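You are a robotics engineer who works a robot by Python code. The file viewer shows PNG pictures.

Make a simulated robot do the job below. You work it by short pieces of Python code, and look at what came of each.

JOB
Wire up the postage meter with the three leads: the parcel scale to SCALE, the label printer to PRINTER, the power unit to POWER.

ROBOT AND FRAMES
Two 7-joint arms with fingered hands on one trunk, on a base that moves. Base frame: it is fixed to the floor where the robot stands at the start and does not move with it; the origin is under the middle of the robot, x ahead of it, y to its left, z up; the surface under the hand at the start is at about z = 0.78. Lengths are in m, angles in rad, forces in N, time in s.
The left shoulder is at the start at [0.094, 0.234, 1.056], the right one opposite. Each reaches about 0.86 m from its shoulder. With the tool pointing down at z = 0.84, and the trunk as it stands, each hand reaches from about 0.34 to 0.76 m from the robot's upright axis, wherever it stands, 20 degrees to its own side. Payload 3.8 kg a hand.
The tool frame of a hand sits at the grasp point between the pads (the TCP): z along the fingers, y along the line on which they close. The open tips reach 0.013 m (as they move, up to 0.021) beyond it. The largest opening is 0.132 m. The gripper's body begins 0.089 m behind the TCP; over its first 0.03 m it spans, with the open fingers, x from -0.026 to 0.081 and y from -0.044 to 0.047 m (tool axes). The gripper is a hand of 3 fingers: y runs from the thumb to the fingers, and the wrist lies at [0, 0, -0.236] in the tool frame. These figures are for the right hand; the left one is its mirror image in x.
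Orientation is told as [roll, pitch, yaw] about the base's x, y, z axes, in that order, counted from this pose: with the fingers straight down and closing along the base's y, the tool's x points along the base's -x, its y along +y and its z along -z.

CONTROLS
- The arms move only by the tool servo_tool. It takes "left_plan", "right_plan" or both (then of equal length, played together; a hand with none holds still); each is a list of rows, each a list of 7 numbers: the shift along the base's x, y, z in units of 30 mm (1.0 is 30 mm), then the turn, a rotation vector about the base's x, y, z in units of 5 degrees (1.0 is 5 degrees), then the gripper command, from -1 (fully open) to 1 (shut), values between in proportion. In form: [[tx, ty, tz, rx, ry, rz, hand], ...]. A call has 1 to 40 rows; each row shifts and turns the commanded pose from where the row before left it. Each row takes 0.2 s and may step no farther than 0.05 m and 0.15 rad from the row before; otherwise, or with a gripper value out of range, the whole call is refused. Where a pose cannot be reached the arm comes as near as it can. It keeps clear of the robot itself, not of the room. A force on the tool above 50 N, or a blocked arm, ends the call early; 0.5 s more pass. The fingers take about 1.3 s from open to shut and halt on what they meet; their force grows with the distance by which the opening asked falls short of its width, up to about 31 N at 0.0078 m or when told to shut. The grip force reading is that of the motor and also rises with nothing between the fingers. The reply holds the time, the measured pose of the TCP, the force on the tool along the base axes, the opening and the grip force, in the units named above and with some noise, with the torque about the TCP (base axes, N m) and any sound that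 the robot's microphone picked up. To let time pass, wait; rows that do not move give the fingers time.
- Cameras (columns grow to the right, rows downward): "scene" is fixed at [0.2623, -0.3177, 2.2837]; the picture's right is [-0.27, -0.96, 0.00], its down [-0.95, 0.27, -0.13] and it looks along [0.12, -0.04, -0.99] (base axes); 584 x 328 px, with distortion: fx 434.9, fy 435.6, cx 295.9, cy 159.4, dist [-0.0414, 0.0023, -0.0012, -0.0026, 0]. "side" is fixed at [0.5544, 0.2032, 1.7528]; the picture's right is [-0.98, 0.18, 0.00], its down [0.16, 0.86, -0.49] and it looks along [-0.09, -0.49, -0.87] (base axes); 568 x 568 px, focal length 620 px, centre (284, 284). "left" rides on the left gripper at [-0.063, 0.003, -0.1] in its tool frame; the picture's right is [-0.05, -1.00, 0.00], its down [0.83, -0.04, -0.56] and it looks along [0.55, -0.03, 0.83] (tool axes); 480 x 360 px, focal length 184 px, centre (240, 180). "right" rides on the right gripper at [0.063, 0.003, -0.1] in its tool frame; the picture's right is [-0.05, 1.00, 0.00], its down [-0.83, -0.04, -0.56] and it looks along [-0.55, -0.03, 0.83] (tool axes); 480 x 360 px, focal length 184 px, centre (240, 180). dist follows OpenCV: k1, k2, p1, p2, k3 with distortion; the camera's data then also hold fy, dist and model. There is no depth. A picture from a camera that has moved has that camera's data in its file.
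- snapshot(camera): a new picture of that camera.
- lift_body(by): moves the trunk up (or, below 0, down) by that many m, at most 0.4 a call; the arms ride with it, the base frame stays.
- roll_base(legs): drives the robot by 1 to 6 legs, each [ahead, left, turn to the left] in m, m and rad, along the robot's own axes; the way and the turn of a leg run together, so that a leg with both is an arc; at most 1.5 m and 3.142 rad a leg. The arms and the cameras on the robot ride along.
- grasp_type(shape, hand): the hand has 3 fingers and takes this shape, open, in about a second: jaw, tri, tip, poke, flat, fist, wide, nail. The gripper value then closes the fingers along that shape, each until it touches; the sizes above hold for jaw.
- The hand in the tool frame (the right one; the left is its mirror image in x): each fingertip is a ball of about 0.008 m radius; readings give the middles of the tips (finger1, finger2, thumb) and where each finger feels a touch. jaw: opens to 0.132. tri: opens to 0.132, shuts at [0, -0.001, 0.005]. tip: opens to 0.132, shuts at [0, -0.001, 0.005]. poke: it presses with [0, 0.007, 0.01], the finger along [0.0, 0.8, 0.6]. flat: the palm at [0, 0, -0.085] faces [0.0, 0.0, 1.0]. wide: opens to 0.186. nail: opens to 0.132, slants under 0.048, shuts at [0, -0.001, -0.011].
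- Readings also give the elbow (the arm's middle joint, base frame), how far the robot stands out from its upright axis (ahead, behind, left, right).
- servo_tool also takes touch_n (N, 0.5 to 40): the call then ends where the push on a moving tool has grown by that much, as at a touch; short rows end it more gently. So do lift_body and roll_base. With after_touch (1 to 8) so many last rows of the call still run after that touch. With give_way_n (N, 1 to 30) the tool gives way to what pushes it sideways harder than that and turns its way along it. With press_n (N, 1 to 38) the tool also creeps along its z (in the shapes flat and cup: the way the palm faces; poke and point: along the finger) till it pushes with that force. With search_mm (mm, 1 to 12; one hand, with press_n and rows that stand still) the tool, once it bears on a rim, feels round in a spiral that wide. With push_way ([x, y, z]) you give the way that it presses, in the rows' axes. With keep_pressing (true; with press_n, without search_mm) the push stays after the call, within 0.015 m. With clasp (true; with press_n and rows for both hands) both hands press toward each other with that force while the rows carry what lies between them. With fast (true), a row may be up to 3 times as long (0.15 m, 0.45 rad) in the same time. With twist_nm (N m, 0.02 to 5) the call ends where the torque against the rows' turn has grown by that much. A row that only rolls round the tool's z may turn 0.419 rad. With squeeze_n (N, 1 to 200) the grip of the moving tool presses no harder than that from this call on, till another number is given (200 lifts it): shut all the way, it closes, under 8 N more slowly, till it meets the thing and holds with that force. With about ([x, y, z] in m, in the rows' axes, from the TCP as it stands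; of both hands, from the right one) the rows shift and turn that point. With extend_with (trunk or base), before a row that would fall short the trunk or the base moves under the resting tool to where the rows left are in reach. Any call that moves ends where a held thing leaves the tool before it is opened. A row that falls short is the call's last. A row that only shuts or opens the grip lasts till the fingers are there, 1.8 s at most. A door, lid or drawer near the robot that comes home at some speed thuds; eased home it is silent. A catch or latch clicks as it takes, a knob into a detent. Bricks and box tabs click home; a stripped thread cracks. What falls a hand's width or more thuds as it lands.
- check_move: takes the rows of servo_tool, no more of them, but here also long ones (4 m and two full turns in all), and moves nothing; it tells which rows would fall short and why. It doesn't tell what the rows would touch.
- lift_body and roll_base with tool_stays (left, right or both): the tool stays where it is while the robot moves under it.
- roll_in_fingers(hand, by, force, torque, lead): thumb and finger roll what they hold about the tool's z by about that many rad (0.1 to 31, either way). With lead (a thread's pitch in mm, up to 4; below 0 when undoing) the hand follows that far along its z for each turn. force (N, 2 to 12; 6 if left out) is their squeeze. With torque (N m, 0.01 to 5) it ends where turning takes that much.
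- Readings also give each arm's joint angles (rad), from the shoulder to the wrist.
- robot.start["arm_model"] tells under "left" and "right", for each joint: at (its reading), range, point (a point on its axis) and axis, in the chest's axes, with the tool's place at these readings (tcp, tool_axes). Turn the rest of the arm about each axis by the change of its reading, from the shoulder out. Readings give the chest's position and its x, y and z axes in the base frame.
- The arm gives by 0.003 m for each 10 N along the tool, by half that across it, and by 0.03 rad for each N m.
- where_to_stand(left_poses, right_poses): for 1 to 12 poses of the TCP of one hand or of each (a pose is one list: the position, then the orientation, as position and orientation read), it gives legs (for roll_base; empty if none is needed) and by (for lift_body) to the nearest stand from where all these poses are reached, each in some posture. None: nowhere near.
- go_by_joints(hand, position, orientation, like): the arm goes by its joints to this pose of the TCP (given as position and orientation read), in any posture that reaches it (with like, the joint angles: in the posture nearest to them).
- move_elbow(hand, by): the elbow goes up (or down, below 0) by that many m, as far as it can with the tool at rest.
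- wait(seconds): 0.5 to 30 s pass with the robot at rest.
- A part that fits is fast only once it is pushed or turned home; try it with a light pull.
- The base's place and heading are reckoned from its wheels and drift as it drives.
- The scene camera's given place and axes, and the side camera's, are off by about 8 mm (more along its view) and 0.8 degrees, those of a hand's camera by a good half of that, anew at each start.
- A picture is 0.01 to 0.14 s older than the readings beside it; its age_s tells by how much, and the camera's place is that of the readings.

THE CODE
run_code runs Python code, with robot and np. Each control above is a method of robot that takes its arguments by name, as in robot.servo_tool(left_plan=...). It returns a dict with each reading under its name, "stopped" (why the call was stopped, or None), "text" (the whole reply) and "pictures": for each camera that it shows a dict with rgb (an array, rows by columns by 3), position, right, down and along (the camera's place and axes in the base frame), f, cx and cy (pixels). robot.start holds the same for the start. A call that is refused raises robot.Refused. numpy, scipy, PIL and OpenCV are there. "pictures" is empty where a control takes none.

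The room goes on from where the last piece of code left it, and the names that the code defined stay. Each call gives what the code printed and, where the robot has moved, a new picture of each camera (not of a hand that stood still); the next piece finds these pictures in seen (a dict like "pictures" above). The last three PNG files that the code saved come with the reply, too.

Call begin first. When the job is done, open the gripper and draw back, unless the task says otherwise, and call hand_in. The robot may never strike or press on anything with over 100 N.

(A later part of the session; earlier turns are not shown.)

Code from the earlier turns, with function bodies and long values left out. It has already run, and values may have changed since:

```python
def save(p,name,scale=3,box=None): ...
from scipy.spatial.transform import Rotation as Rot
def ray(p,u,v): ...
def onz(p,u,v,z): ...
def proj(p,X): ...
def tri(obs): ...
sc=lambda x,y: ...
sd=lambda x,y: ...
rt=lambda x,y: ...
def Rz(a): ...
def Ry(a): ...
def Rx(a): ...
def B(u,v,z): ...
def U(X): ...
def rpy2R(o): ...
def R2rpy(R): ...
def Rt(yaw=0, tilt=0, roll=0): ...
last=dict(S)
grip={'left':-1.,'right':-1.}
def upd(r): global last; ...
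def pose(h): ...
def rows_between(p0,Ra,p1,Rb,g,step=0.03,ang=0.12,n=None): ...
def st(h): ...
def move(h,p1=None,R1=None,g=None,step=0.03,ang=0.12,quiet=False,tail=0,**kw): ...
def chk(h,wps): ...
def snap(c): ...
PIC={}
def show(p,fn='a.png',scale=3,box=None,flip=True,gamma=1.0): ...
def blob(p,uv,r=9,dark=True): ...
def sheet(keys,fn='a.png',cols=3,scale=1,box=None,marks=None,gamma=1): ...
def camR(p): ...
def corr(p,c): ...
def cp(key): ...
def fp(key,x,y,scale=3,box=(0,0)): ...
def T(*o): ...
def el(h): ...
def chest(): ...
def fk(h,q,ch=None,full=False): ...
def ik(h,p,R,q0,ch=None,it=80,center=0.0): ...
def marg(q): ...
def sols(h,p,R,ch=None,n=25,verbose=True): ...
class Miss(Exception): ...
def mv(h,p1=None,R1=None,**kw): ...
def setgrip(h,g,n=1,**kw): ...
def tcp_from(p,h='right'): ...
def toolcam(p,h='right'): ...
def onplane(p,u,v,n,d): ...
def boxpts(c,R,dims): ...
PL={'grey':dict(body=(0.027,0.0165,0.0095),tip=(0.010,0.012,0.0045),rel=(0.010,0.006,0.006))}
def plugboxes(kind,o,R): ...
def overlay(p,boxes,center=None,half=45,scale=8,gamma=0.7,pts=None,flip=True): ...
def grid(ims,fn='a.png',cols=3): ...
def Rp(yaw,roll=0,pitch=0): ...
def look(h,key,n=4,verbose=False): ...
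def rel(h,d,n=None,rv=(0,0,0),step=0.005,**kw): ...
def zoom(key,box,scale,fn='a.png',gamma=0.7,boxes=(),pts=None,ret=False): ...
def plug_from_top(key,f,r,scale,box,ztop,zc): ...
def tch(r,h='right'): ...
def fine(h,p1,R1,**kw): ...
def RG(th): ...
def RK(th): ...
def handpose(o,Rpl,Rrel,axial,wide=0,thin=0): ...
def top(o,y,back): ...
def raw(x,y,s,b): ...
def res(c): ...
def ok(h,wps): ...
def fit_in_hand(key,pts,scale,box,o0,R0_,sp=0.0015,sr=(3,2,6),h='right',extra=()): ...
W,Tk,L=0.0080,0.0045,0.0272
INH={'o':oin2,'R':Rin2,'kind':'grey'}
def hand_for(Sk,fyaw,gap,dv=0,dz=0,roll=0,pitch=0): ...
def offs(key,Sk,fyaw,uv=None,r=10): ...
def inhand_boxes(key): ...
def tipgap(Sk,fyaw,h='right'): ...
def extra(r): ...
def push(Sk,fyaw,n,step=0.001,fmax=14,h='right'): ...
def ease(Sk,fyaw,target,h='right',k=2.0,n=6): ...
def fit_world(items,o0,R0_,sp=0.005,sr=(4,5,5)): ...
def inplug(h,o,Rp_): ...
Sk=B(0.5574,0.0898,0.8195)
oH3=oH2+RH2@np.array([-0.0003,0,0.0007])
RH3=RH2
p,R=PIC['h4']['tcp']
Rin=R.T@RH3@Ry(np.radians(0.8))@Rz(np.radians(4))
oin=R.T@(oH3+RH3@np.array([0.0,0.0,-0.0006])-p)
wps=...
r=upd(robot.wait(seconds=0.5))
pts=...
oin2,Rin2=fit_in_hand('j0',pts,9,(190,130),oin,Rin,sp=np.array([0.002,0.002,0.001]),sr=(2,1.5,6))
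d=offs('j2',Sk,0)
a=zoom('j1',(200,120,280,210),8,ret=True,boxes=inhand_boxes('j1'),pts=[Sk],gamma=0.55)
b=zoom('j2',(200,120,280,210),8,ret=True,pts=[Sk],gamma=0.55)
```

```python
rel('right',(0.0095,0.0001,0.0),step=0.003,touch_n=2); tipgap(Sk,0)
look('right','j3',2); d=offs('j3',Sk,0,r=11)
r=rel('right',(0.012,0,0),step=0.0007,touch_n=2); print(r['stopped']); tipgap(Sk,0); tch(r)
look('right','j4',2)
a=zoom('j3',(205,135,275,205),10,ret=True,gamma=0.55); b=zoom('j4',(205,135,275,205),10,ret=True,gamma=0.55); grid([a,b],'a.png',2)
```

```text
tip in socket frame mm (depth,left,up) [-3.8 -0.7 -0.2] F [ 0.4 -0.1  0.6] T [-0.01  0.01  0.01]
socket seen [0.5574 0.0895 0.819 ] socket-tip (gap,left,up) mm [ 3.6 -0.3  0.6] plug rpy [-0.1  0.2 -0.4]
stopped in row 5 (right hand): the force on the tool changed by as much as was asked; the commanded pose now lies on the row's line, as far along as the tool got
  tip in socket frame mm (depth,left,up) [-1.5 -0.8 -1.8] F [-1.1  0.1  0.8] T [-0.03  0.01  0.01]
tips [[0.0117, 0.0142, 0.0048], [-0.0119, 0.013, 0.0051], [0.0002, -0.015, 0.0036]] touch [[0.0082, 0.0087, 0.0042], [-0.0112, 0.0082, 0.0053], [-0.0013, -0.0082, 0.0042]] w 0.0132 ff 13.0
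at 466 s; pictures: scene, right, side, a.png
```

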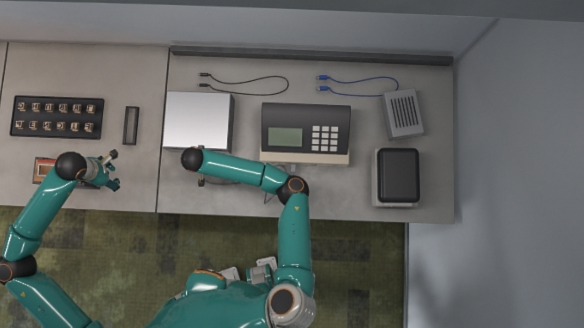

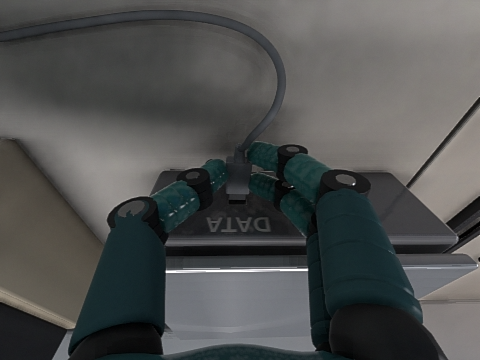

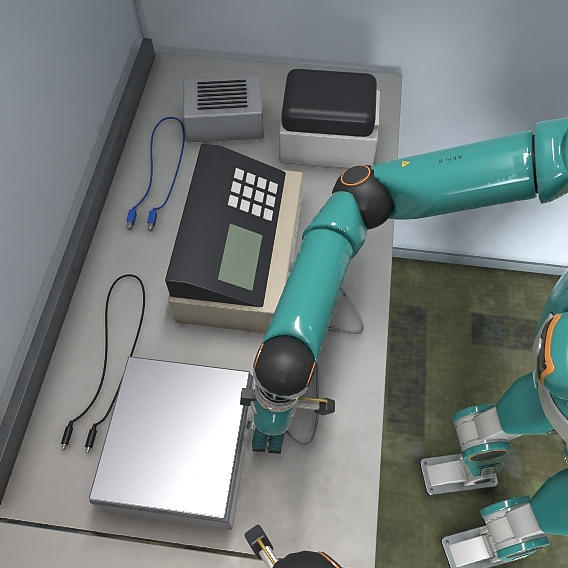

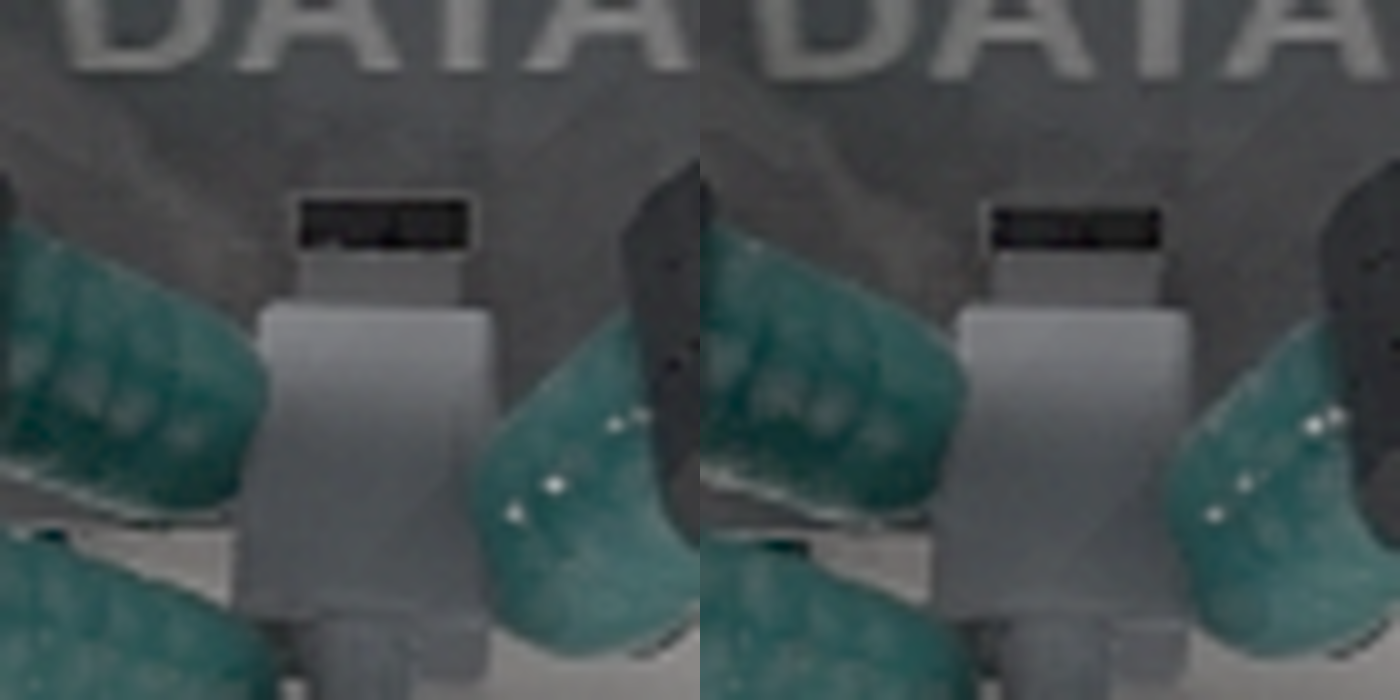

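```python
rel('right',(-0.002,0,0)); rel('right',(0,0,0.0022)); tipgap(Sk,0)
r=rel('right',(0.010,0,0),step=0.0007,touch_n=2); print(r['stopped']); tipgap(Sk,0); tch(r)
look('right','j5',2); zoom('j5',(205,135,275,205),10,gamma=0.55)
```

```text
tip in socket frame mm (depth,left,up) [-3.7  0.1  1.7] F [-0.   0.7  0. ] T [-0.02 -0.04  0.  ]
stopped in row 9 (right hand): the force on the tool changed by as much as was asked; the commanded pose now lies on the row's line, as far along as the tool got
  tip in socket frame mm (depth,left,up) [-1.7 -1.   2.3] F [ 0.1 -0.4 -0.3] T [-0.01 -0.    0.  ]
tips [[0.0121, 0.013, 0.0038], [-0.0119, 0.013, 0.0051], [0.0002, -0.015, 0.0036]] touch [[0.007, 0.0099, 0.0051], [-0.0114, 0.0077, 0.0047], [-0.0015, -0.0078, 0.0034]] w 0.0122 ff 14.1
at 471 s; pictures: scene, side, a.png
```

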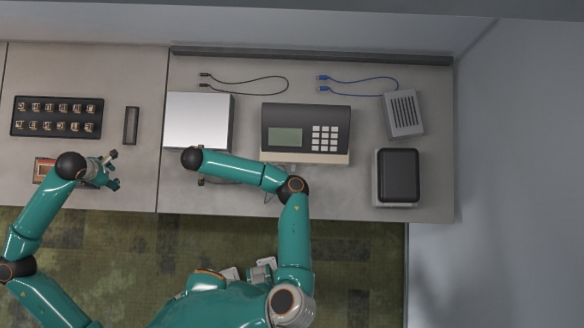

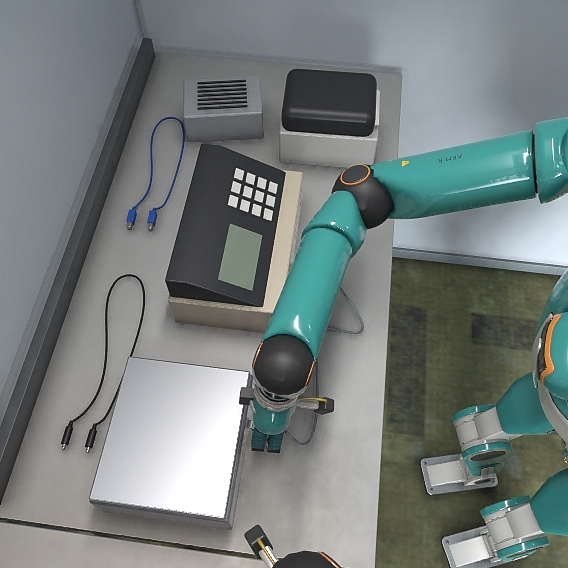

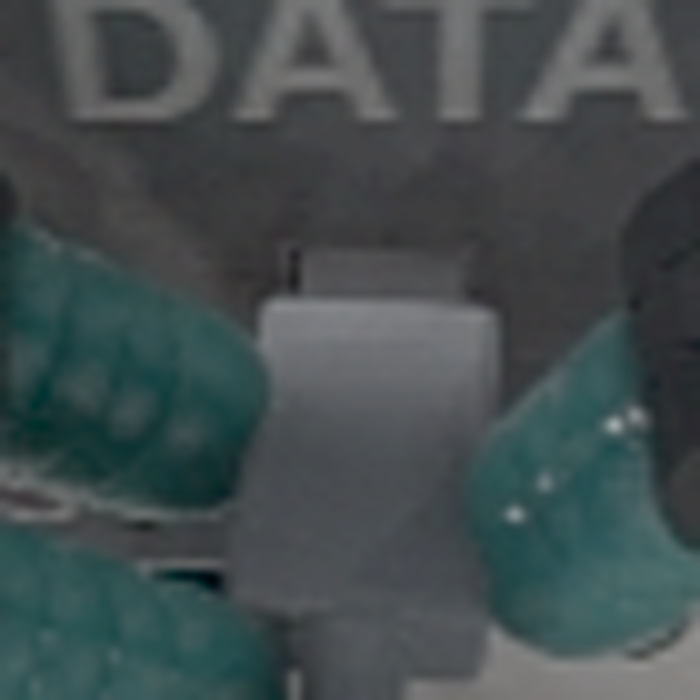

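```python
def nudge(d,h='right',fyaw=0):
    d=Rp(fyaw)@np.array(d)*0.001
    r=upd(robot.servo_tool(**{h+'_plan':[list(map(float,np.r_[d/0.03,0,0,0,grip[h]]))]+[[0,0,0,0,0,0,grip[h]]]*3}))
    last[h+'_ft_force']=r.get(h+'_mean force',r[h+'_ft_force']); extra(r); return r
nudge((-2.5,0.3,-1.3)); tipgap(Sk,0); look('right','j6',2)
nudge((1.0,0,0)); tipgap(Sk,0); look('right','j7',2)
grid([zoom(k,(205,135,275,205),10,ret=True,gamma=0.55) for k in('j6','j7')],'a.png',2)
```

```text
tip in socket frame mm (depth,left,up) [-3.8  0.8 -0.4] F [-0.3 -0.2 -0.3] T [ 0.01 -0.04  0.  ]
  tip in socket frame mm (depth,left,up) [-2.6 -0.4  0.7] F [-0.7  0.4  0.5] T [ 0.01 -0.04  0.04]
at 475 s; pictures: scene, side, a.png
```

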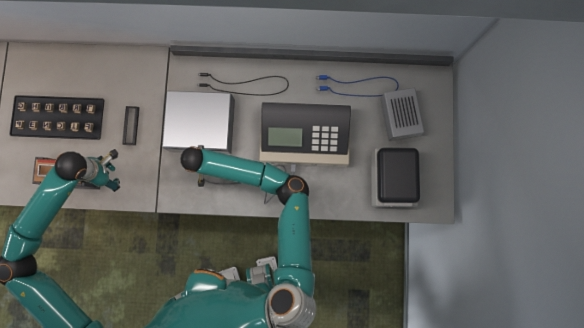

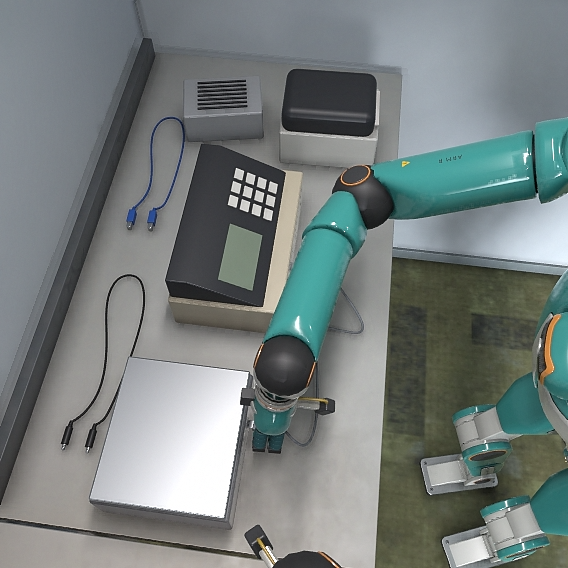

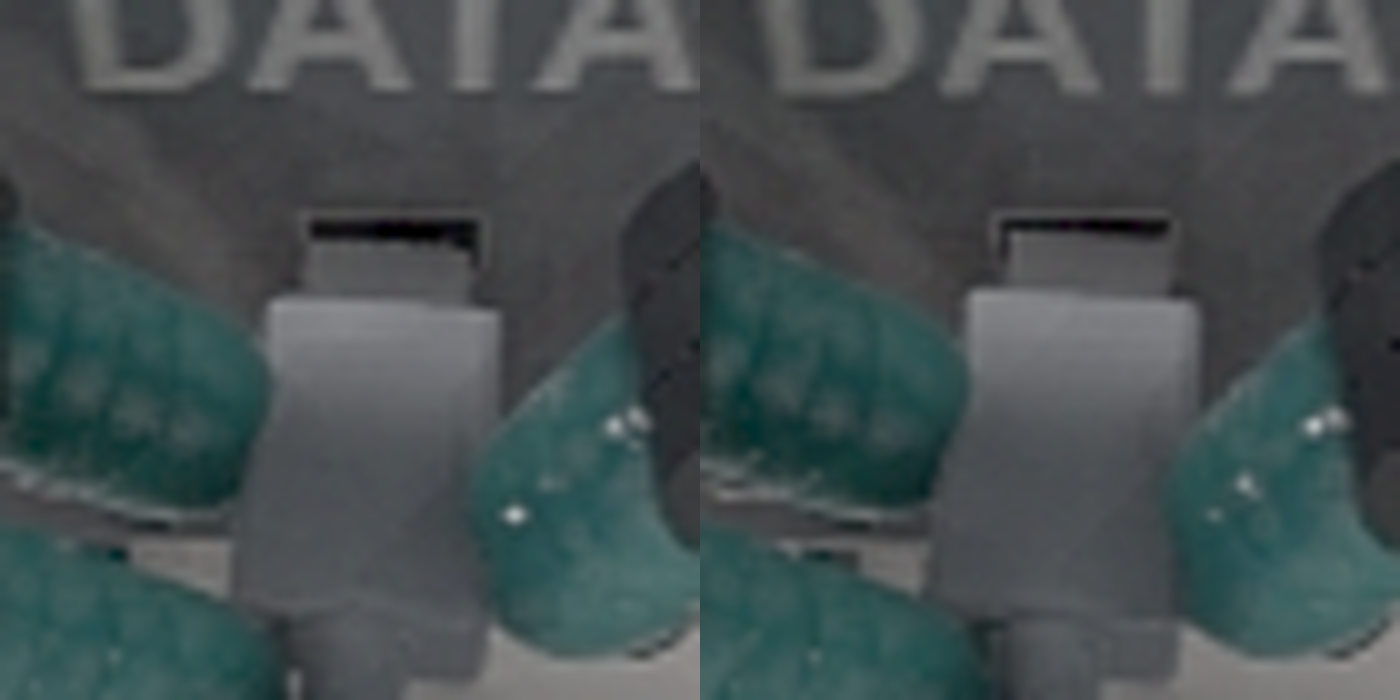

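```python
r=nudge((-2.5,0,0)); tch(r)
look('right','j8',3); tch(last)
zoom('j8',(205,135,275,215),12,gamma=0.55,boxes=inhand_boxes('j8'))
zoom('j8',(205,135,275,215),12,'b.png',gamma=0.55)
```

```text
tips [[0.0119, 0.0135, 0.0061], [-0.0122, 0.0135, 0.0065], [0.0, -0.0139, 0.0041]] touch [[0.0069, 0.0109, 0.0061], [-0.0117, 0.0077, 0.005], [-0.0009, -0.0078, 0.0037]] w 0.0114 ff 10.9
tips [[0.0119, 0.0135, 0.0061], [-0.0117, 0.014, 0.0046], [0.0, -0.0139, 0.0041]] touch [[0.0055, 0.0116, 0.0048], [-0.0106, 0.008, 0.0049], [-0.0014, -0.0081, 0.0035]] w 0.0116 ff 10.8
at 477 s; pictures: scene, side, a.png, b.png
```

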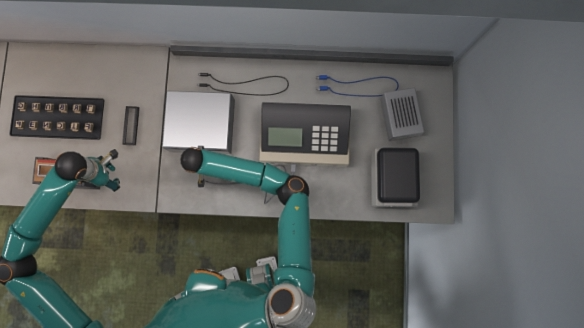

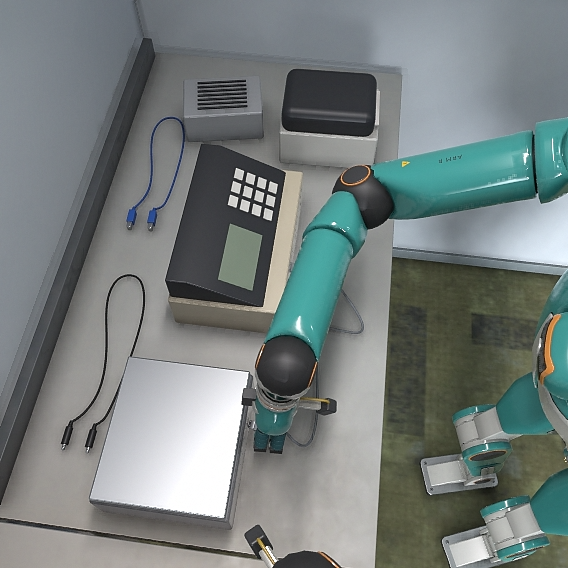

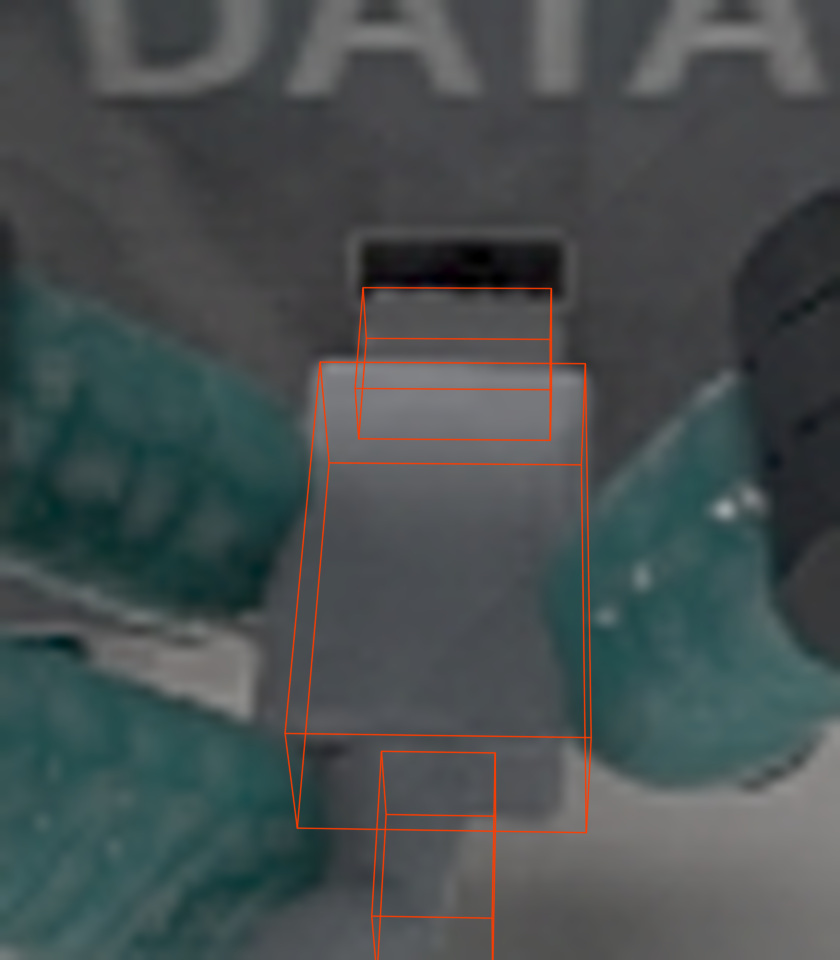

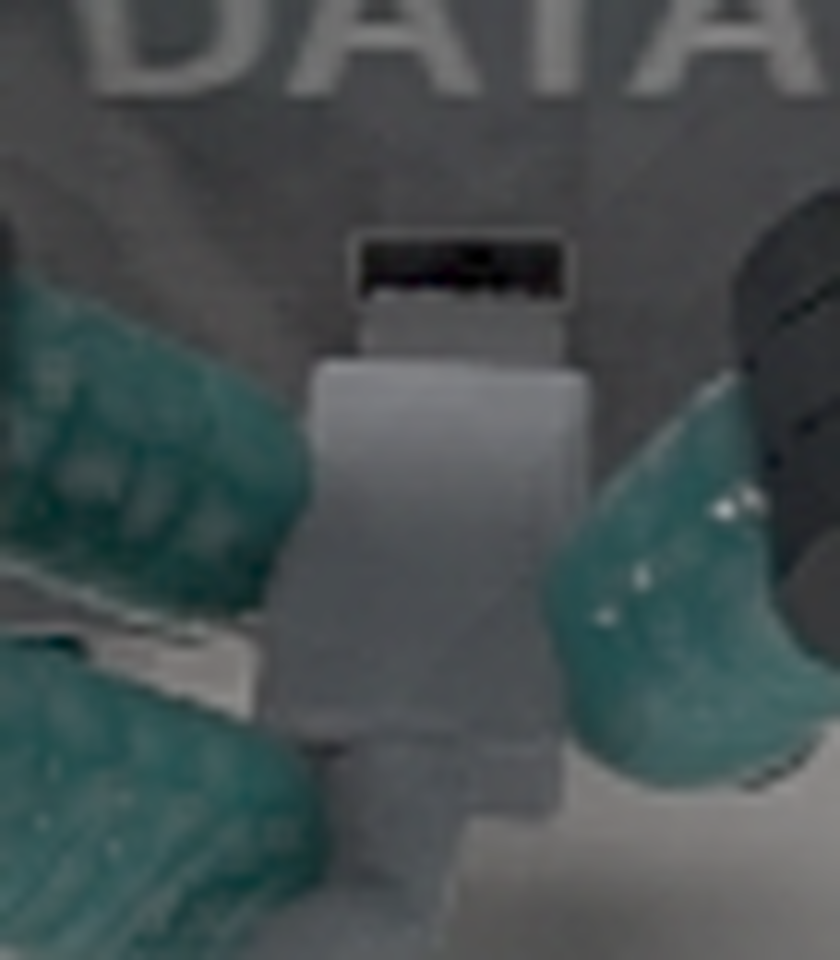

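```python
pts=[((0,-W+.0003,-Tk),(314,361)),((0,W-.0003,-Tk),(591,374)),((-L,-W,-Tk+.0005),(252,728)),((-L,W,-Tk+.0005),(562,745)),((-L,W,Tk),(556,820)),((0.0075,-0.006,-0.00225),(366,290)),((0.0075,0.006,-0.00225),(563,299))]
oin2,Rin2=fit_in_hand('j8',pts,12,(205,135),INH['o'],INH['R'],sp=np.array([0.001,0.002,0.0005]),sr=(1.5,1,6))
INH.update(o=oin2,R=Rin2)
def square(Sk,fyaw,h='right',gain=1.0):
    t,R=pose(h); Rw=Rp(fyaw,180)@INH['R'].T; rv=Rot.from_matrix(Rw@R.T).as_rotvec()*gain
    ab=R@INH['o']+R@INH['R'][:,0]*PL[INH['kind']]['tip'][0]; n=max(1,int(np.ceil(np.degrees(np.linalg.norm(rv))/2)))
    print('turn',np.degrees(U(rv)).round(1))
    return upd(robot.servo_tool(**{h+'_plan':[list(map(float,np.r_[0,0,0,np.degrees(rv)/n/5,grip[h]]))]*n+[[0,0,0,0,0,0,grip[h]]]*2},about=list(map(float,ab))))
square(Sk,-0.2); tipgap(Sk,0)
look('right','j9',2); d=offs('j9',Sk,0,r=11); tch(last)
zoom('j9',(205,135,275,215),12,gamma=0.55,boxes=inhand_boxes('j9'))
```

```text
do [-0.0002  0.     -0.0002] dr [-0.5  0.6  3.4] res [-0.9  0.6  1.   0.8 -0.4  0.2  0.3  0.2 -0.1 -0.9 -0.2 -0.5  0.4 -0.4]
turn [0.6 0.3 3.6]
  tip in socket frame mm (depth,left,up) [-3.5 -1.6  0.8] F [-0.7  0.2  0. ] T [-0.   -0.02  0.  ]
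socket seen [0.5574 0.0895 0.8204] socket-tip (gap,left,up) mm [3.8 0.3 0.1] plug rpy [ 0.3 -0.3 -0.1]
tips [[0.0119, 0.0135, 0.0061], [-0.0117, 0.014, 0.0046], [0.0, -0.0139, 0.0041]] touch [[0.0058, 0.0105, 0.0058], [-0.0111, 0.0077, 0.0049], [-0.001, -0.0082, 0.0038]] w 0.0116 ff 10.8
at 479 s; pictures: scene, right, side, a.png
```

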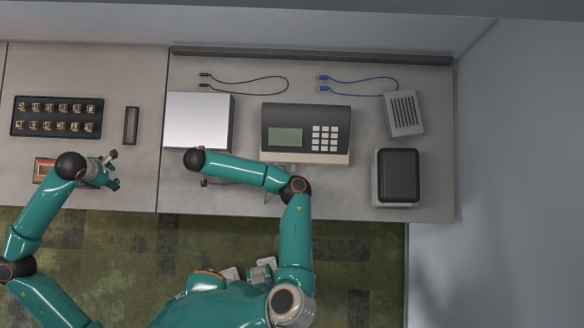

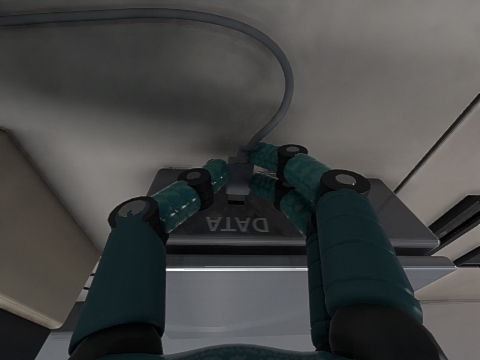

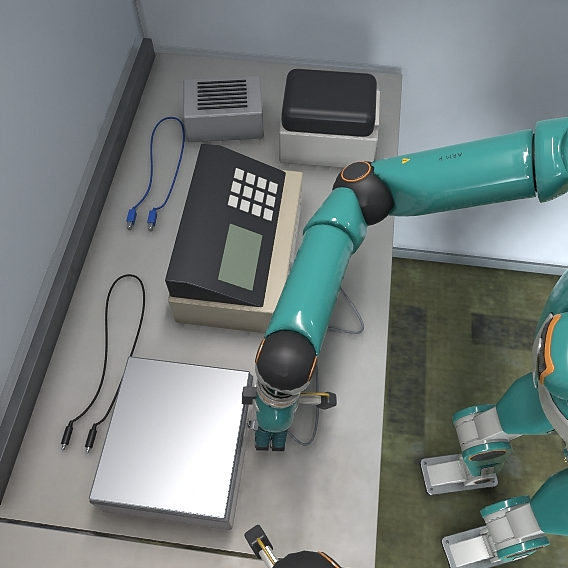

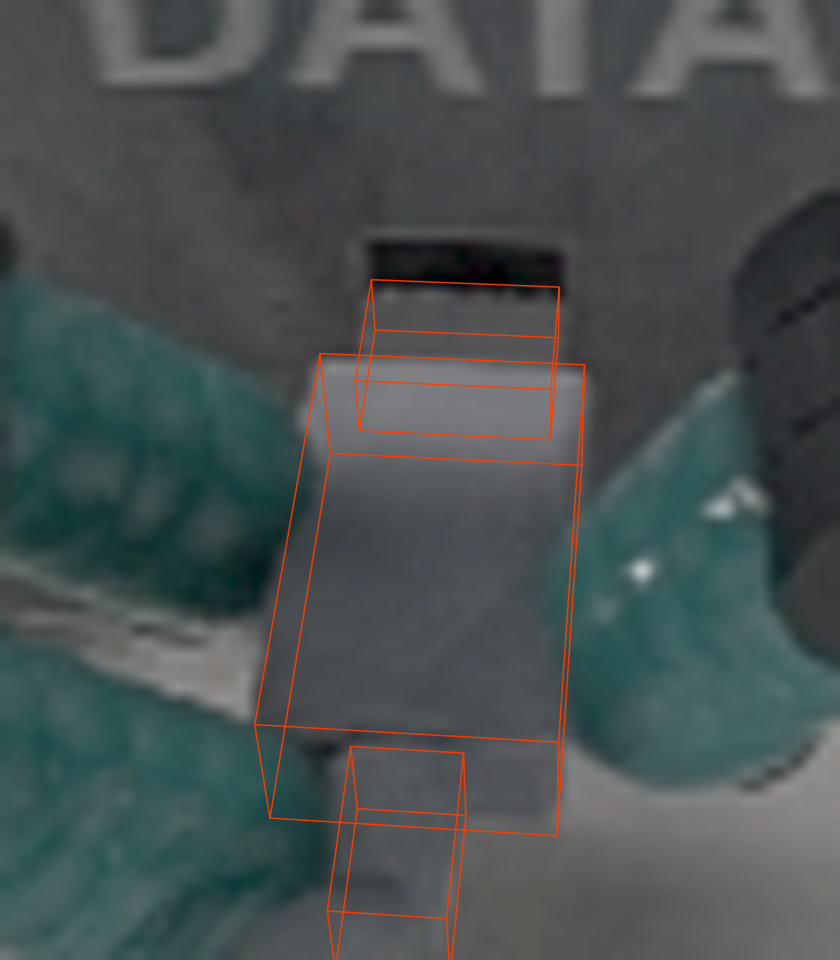

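```python
ks=[]
for i in range(4):
    r=push(Sk,0,2,step=0.001,fmax=3); tch(r); look('right','ja%d'%i,1); ks.append('ja%d'%i)
    if -U(last['right_ft_force'])[0]>2.5 or r['right_gripper_width']<0.008: break
grid([zoom(k,(205,135,275,215),6,ret=True,gamma=0.55) for k in ks],'a.png',4)
```

```text
tip in socket frame mm (depth,left,up) [-3.4 -0.4 -1.9] F [ 0.1  0.1 -0. ] T [-0.03  0.    0.  ]
  tip in socket frame mm (depth,left,up) [-2.7 -0.  -0.8] F [-0.1  0.   0. ] T [ 0.   -0.01  0.01]
tips [[0.0119, 0.0135, 0.0061], [-0.0117, 0.014, 0.0046], [0.0, -0.0139, 0.0041]] touch [[0.0063, 0.0115, 0.0053], [-0.0107, 0.0074, 0.0047], [-0.0009, -0.0071, 0.0038]] w 0.0116 ff 10.7
  tip in socket frame mm (depth,left,up) [-2.7  0.5  2.3] F [-1.   0.1  0.1] T [0.01 0.03 0.04]
  tip in socket frame mm (depth,left,up) [-2.2  0.4  2.4] F [-2.   0.4  0.3] T [-0.02  0.02 -0.02]
tips [[0.0122, 0.0127, 0.0042], [-0.012, 0.0127, 0.0051], [-0.0003, -0.0135, 0.0035]] touch [[0.0079, 0.0105, 0.0049], [-0.0107, 0.0075, 0.0048], [-0.0015, -0.008, 0.0037]] w 0.0124 ff 15.4
  tip in socket frame mm (depth,left,up) [-0.5 -0.6  1.4] F [-3.1  0.4  0. ] T [0.03 0.05 0.  ]
tips [[0.0118, 0.0133, 0.0042], [-0.0118, 0.0134, 0.0047], [0.0006, -0.0128, 0.0028]] touch [[0.0077, 0.0104, 0.0047], [-0.0115, 0.0082, 0.0057], [-0.0011, -0.0065, 0.0041]] w 0.0123 ff 16.4
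at 486 s; pictures: scene, right, side, a.png
```

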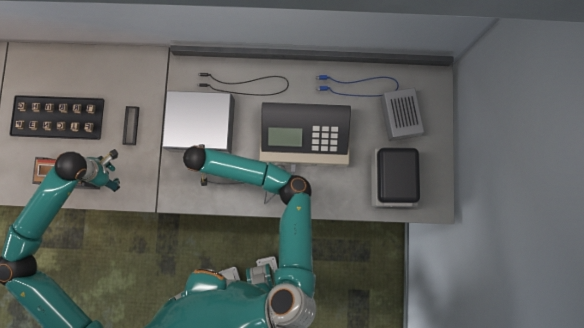

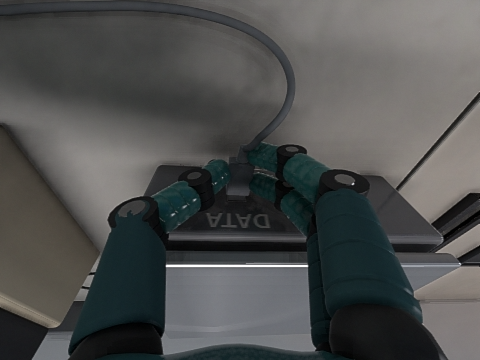

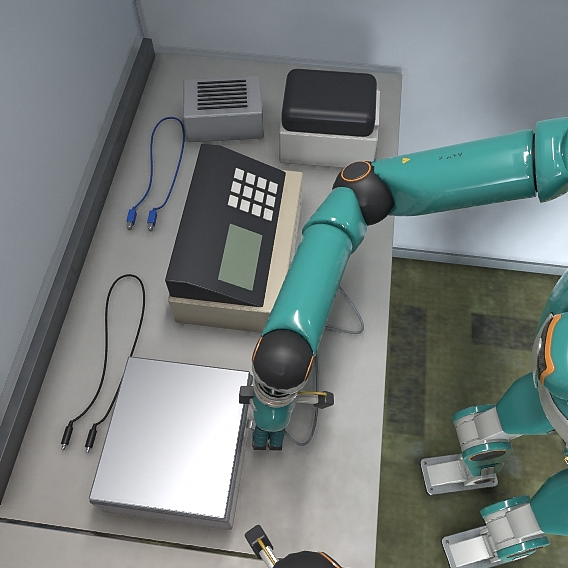

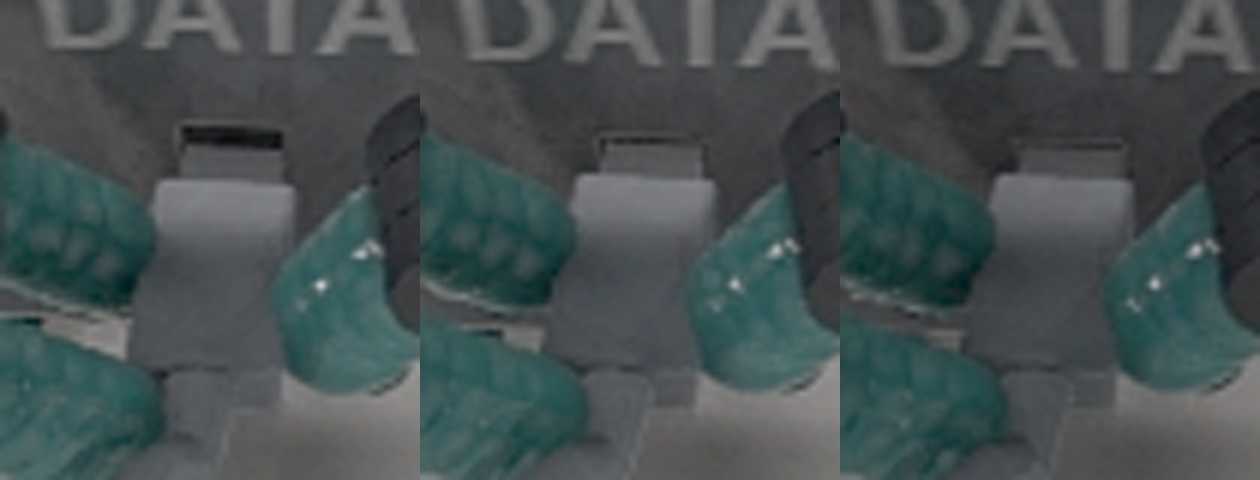

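```python
ks=[]
for i in range(4):
    r=push(Sk,0,2,step=0.001,fmax=9); tch(r); look('right','jb%d'%i,1); ks.append('jb%d'%i)
    if -U(last['right_ft_force'])[0]>8.5 or r['right_gripper_width']<0.008: break
grid([zoom(k,(205,135,275,215),5,ret=True,gamma=0.55) for k in ks],'a.png',4)
```

```text
tip in socket frame mm (depth,left,up) [-0.1 -0.2  1. ] F [-4.5 -0.7  0. ] T [-0.02  0.    0.  ]
  tip in socket frame mm (depth,left,up) [ 0.4 -0.6  0.9] F [-6.2 -0.   0. ] T [ 0.    0.05 -0.02]
tips [[0.0118, 0.0133, 0.0042], [-0.0118, 0.0134, 0.0047], [0.0006, -0.0128, 0.0028]] touch [[0.0078, 0.0098, 0.0048], [-0.011, 0.0074, 0.0049], [-0.001, -0.0072, 0.0038]] w 0.0123 ff 16.0
  tip in socket frame mm (depth,left,up) [ 1.4 -0.5  1.8] F [-6.  -0.6  0.2] T [-0.03  0.02 -0.02]
  tip in socket frame mm (depth,left,up) [ 2.  -0.6  0.3] F [-8.2 -0.9 -0.1] T [ 0.    0.06 -0.03]
tips [[0.0118, 0.0133, 0.0042], [-0.0118, 0.0134, 0.0047], [0.0006, -0.0128, 0.0028]] touch [[0.0074, 0.0099, 0.005], [-0.0104, 0.008, 0.0053], [-0.0011, -0.0069, 0.0034]] w 0.0123 ff 16.1
  tip in socket frame mm (depth,left,up) [ 2.4 -0.7  0.3] F [-8.2 -0.9 -0.1] T [-0.    0.04 -0.01]
  tip in socket frame mm (depth,left,up) [2.8 0.1 0. ] F [-10.1  -0.2   0. ] T [0.04 0.09 0.04]
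tips [[0.0118, 0.0133, 0.0042], [-0.0118, 0.0134, 0.0047], [0.0006, -0.0128, 0.0028]] touch [[0.0082, 0.0099, 0.0046], [-0.0094, 0.008, 0.0051], [-0.0008, -0.0075, 0.0041]] w 0.0124 ff 16.1
at 496 s; pictures: scene, right, side, a.png
```

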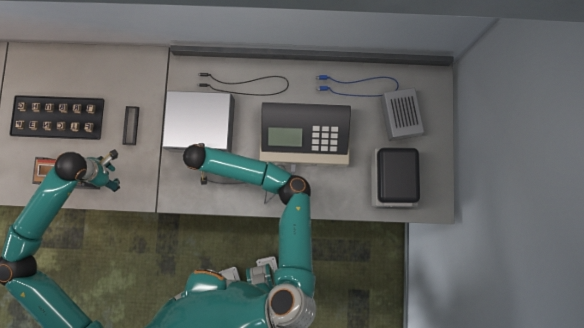

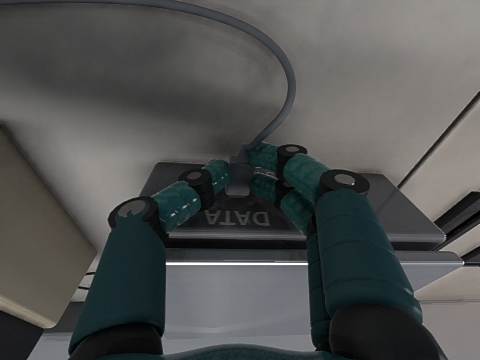

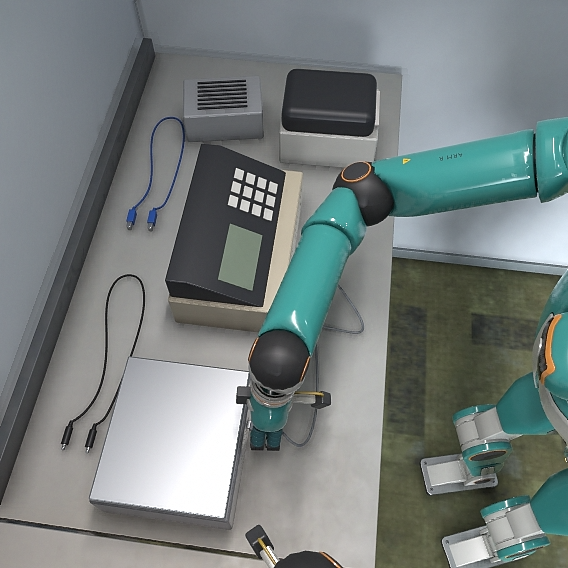

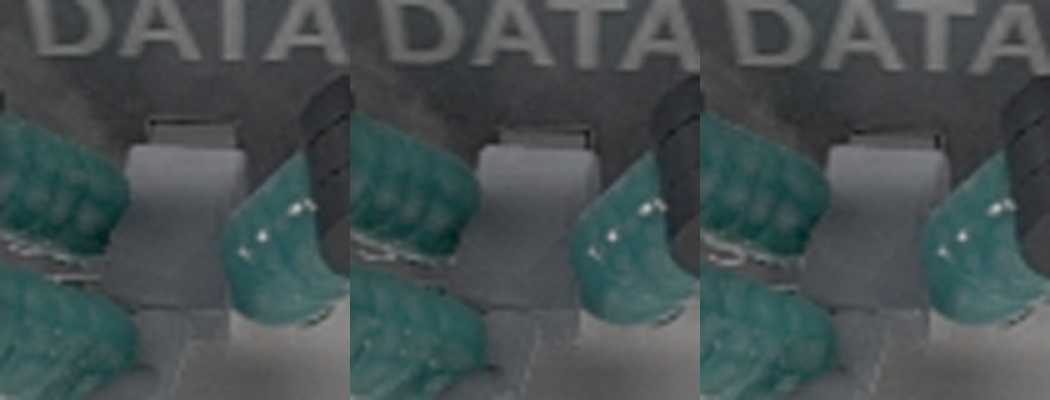

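```python
ks=[]
for i in range(5):
    r=push(Sk,0,2,step=0.001,fmax=15); look('right','jc%d'%i,1); ks.append('jc%d'%i)
    if -U(last['right_ft_force'])[0]>14.5 or r['right_gripper_width']<0.008: break
tch(r)
grid([zoom(k,(205,135,275,215),4,ret=True,gamma=0.55) for k in ks],'a.png',5)
```

```text
tip in socket frame mm (depth,left,up) [3.8 0.1 0.6] F [-9.3 -0.6 -0.1] T [0.01 0.03 0.01]
  tip in socket frame mm (depth,left,up) [5.  0.4 1.4] F [-9.  -0.7  0.1] T [-0.02  0.02 -0.03]
  tip in socket frame mm (depth,left,up) [ 5.5 -0.9 -0.5] F [-9.  -0.4  0.2] T [ 0.02  0.05 -0.01]
  >> ['heard: snap']
  tip in socket frame mm (depth,left,up) [ 5.7 -1.  -0.2] F [-10.7  -0.9   0.1] T [0.02 0.04 0.03]
  tip in socket frame mm (depth,left,up) [ 5.8 -0.9 -0.5] F [-12.7  -1.8   1.6] T [0.01 0.06 0.01]
  tip in socket frame mm (depth,left,up) [6.3 0.2 0.5] F [-14.6  -2.9   2.2] T [-0.01  0.08  0.04]
tips [[0.0118, 0.0133, 0.0042], [-0.0125, 0.0124, 0.0053], [0.0006, -0.0128, 0.0028]] touch [[0.0077, 0.0113, 0.0053], [-0.0106, 0.0084, 0.0051], [-0.0015, -0.0071, 0.0032]] w 0.0125 ff 16.1
at 506 s; pictures: scene, right, side, a.png
```

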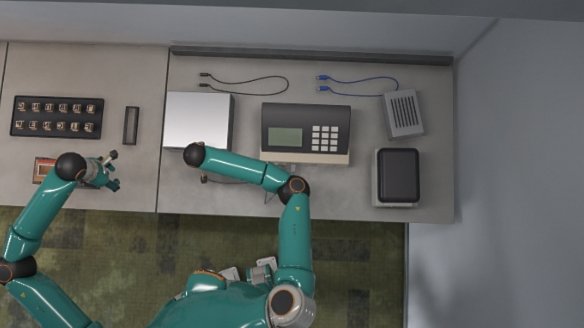

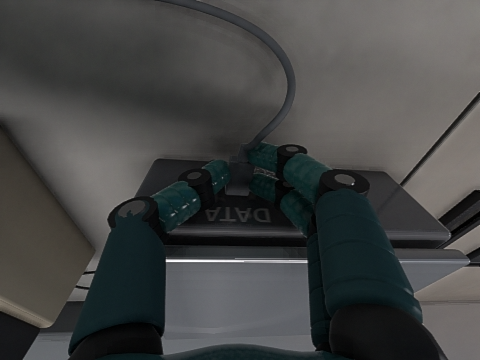

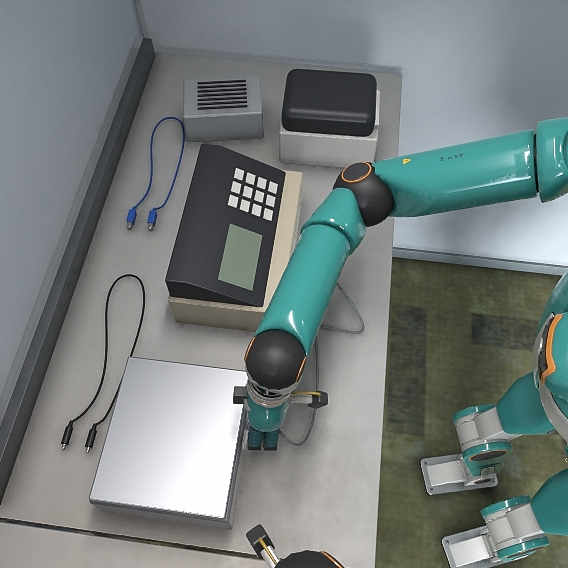

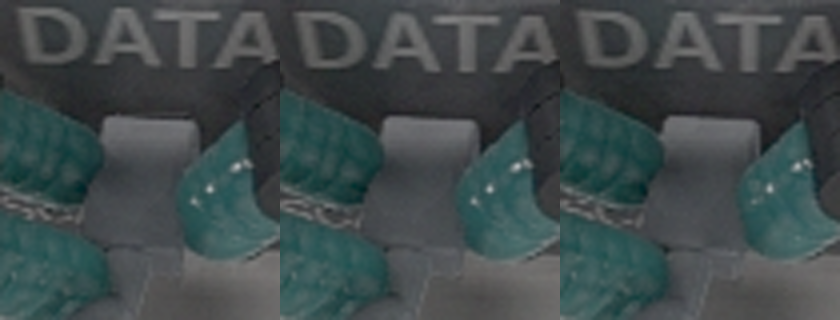

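```python
ease(Sk,0,-1)
r=setgrip('right',0.5,2); tch(r); extra(r)
rel('right',(-0.006,0,0.012),step=0.004)
mv('right',B(0.52,0.09,0.885),Rt(0,0),step=0.01)
mv('right',B(0.605,0.09,0.885),Rt(0,-3),step=0.015)
look('right','top1',3)
p=cp('top1'); c=np.array([480,360])-proj(p,Sk)[0]; print(c,U(p['position']))
x0,y0=int(c[0])-40,int(c[1])-30
o=Sk.copy(); 
a=zoom('top1',(x0,y0,x0+80,min(360,y0+90)),8,ret=True,gamma=0.55); b=zoom('top1',(x0,y0,x0+80,min(360,y0+90)),8,ret=True,gamma=0.55,boxes=plugboxes('grey',o,Rp(0))); grid([a,b],'a.png',2)
```

```text
tip in socket frame mm (depth,left,up) [ 5.9 -0.   1.1] F [-6.6 -1.5  1.4] T [-0.    0.04  0.04]
  tip in socket frame mm (depth,left,up) [6.4 0.4 1.6] F [-3.6 -1.4  0.7] T [0.02 0.02 0.01]
  tip in socket frame mm (depth,left,up) [6.1 0.3 1.6] F [-0.9 -0.1  0.7] T [0.01 0.03 0.02]
tips [[0.0122, 0.0251, 0.0052], [-0.0117, 0.0256, 0.0048], [-0.001, -0.0257, 0.0034]] touch None w 0.0346 ff 0.1
right uvz [0.5191 0.0901 0.8872] rpy [-0.4  0.1  0.1] F(uvz) [1.3 0.2 1. ] w 0.0346 ff 0.1 stop None
right uvz [0.6042 0.09   0.8862] rpy [0.2 3.3 0.3] F(uvz) [-1.4  0.1  2.8] w 0.0335 ff 0.1 stop None
[245.2654 273.7077] [0.5472 0.0938 0.9906]
at 516 s; pictures: scene, right, side, a.png
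```

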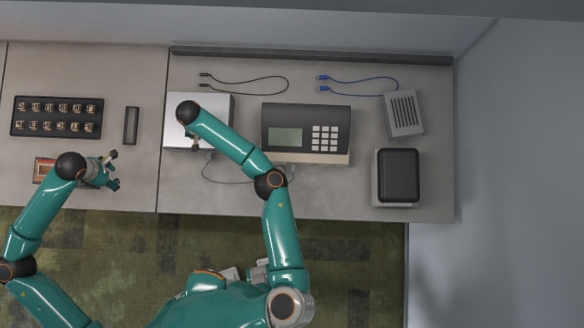

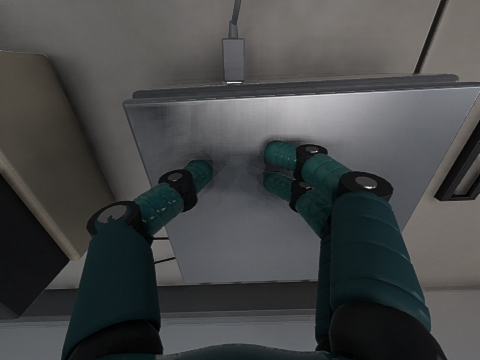

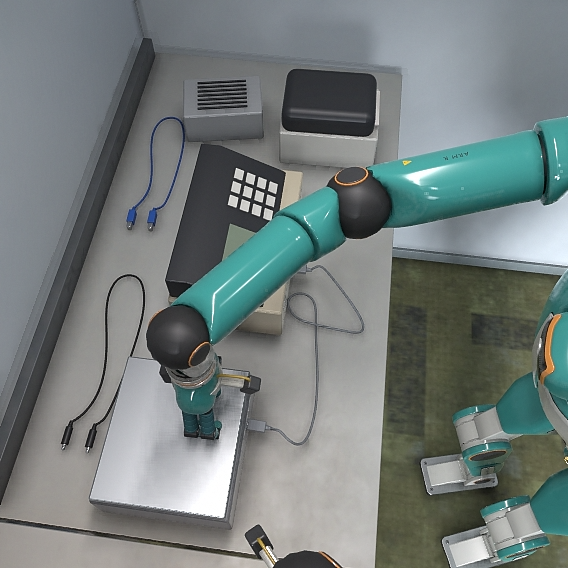

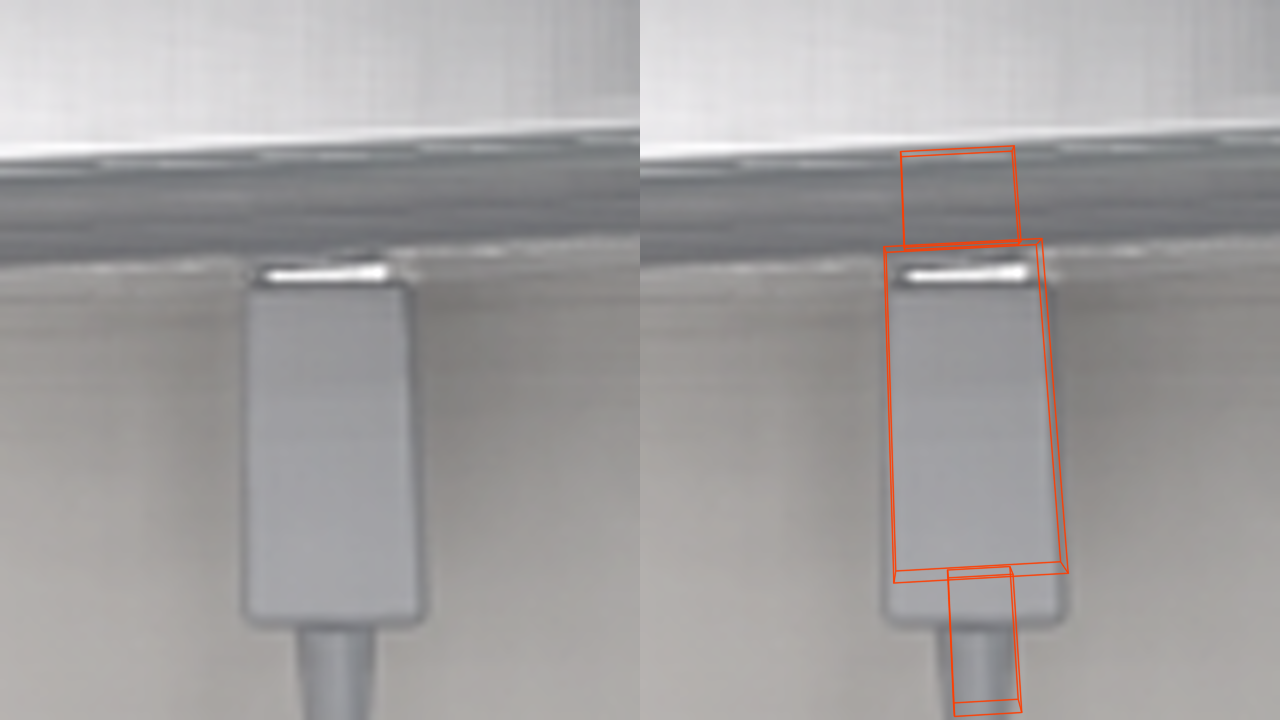

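```python
rel('right',(0,0,0.015),step=0.005)
mv('right',B(0.50,0.09,0.895),Rt(0,14),step=0.02)
oD=B(0.5540,0.0893,0.8195)
pg,Rg=handpose(oD,Rp(0,180),RK(15),-0.0205,0,0.0)
mv('right',pg+B(-0.008,0,0.025),Rg,step=0.012,g=0.5)
look('right','r0',1)
fine('right',pg,Rg,step=0.004,touch_n=2)
look('right','r1',1); print(inplug('right',oD,Rp(0,180)))
grid([zoom(k,(195,135,285,235),7,ret=True,gamma=0.55,boxes=plugboxes('grey',oD,Rp(0))) for k in('r0','r1')],'a.png',2)
```

```text
right uvz [0.4989 0.089  0.8952] rpy [  0.3 -14.1  -0.3] F(uvz) [-0.3 -0.8 -0.4] w 0.0345 ff 0.0 stop None
right uvz [0.5242 0.0891 0.8482] rpy [ -0.3 -14.9  -0.3] F(uvz) [0.3 0.3 0.3] w 0.0345 ff 0.1 stop None
right uvz [0.5336 0.0871 0.825 ] rpy [  0.2 -15.4   0.1] F(uvz) [0.6 0.8 0.1] w 0.0345 ff 0.1 stop None
[array([-30.7, -23.4,   2.7]), array([ -7.7, -23.5,  -3.7]), array([-18.3,  27.4,  -2.3])]
at 524 s; pictures: scene, right, side, a.png
```

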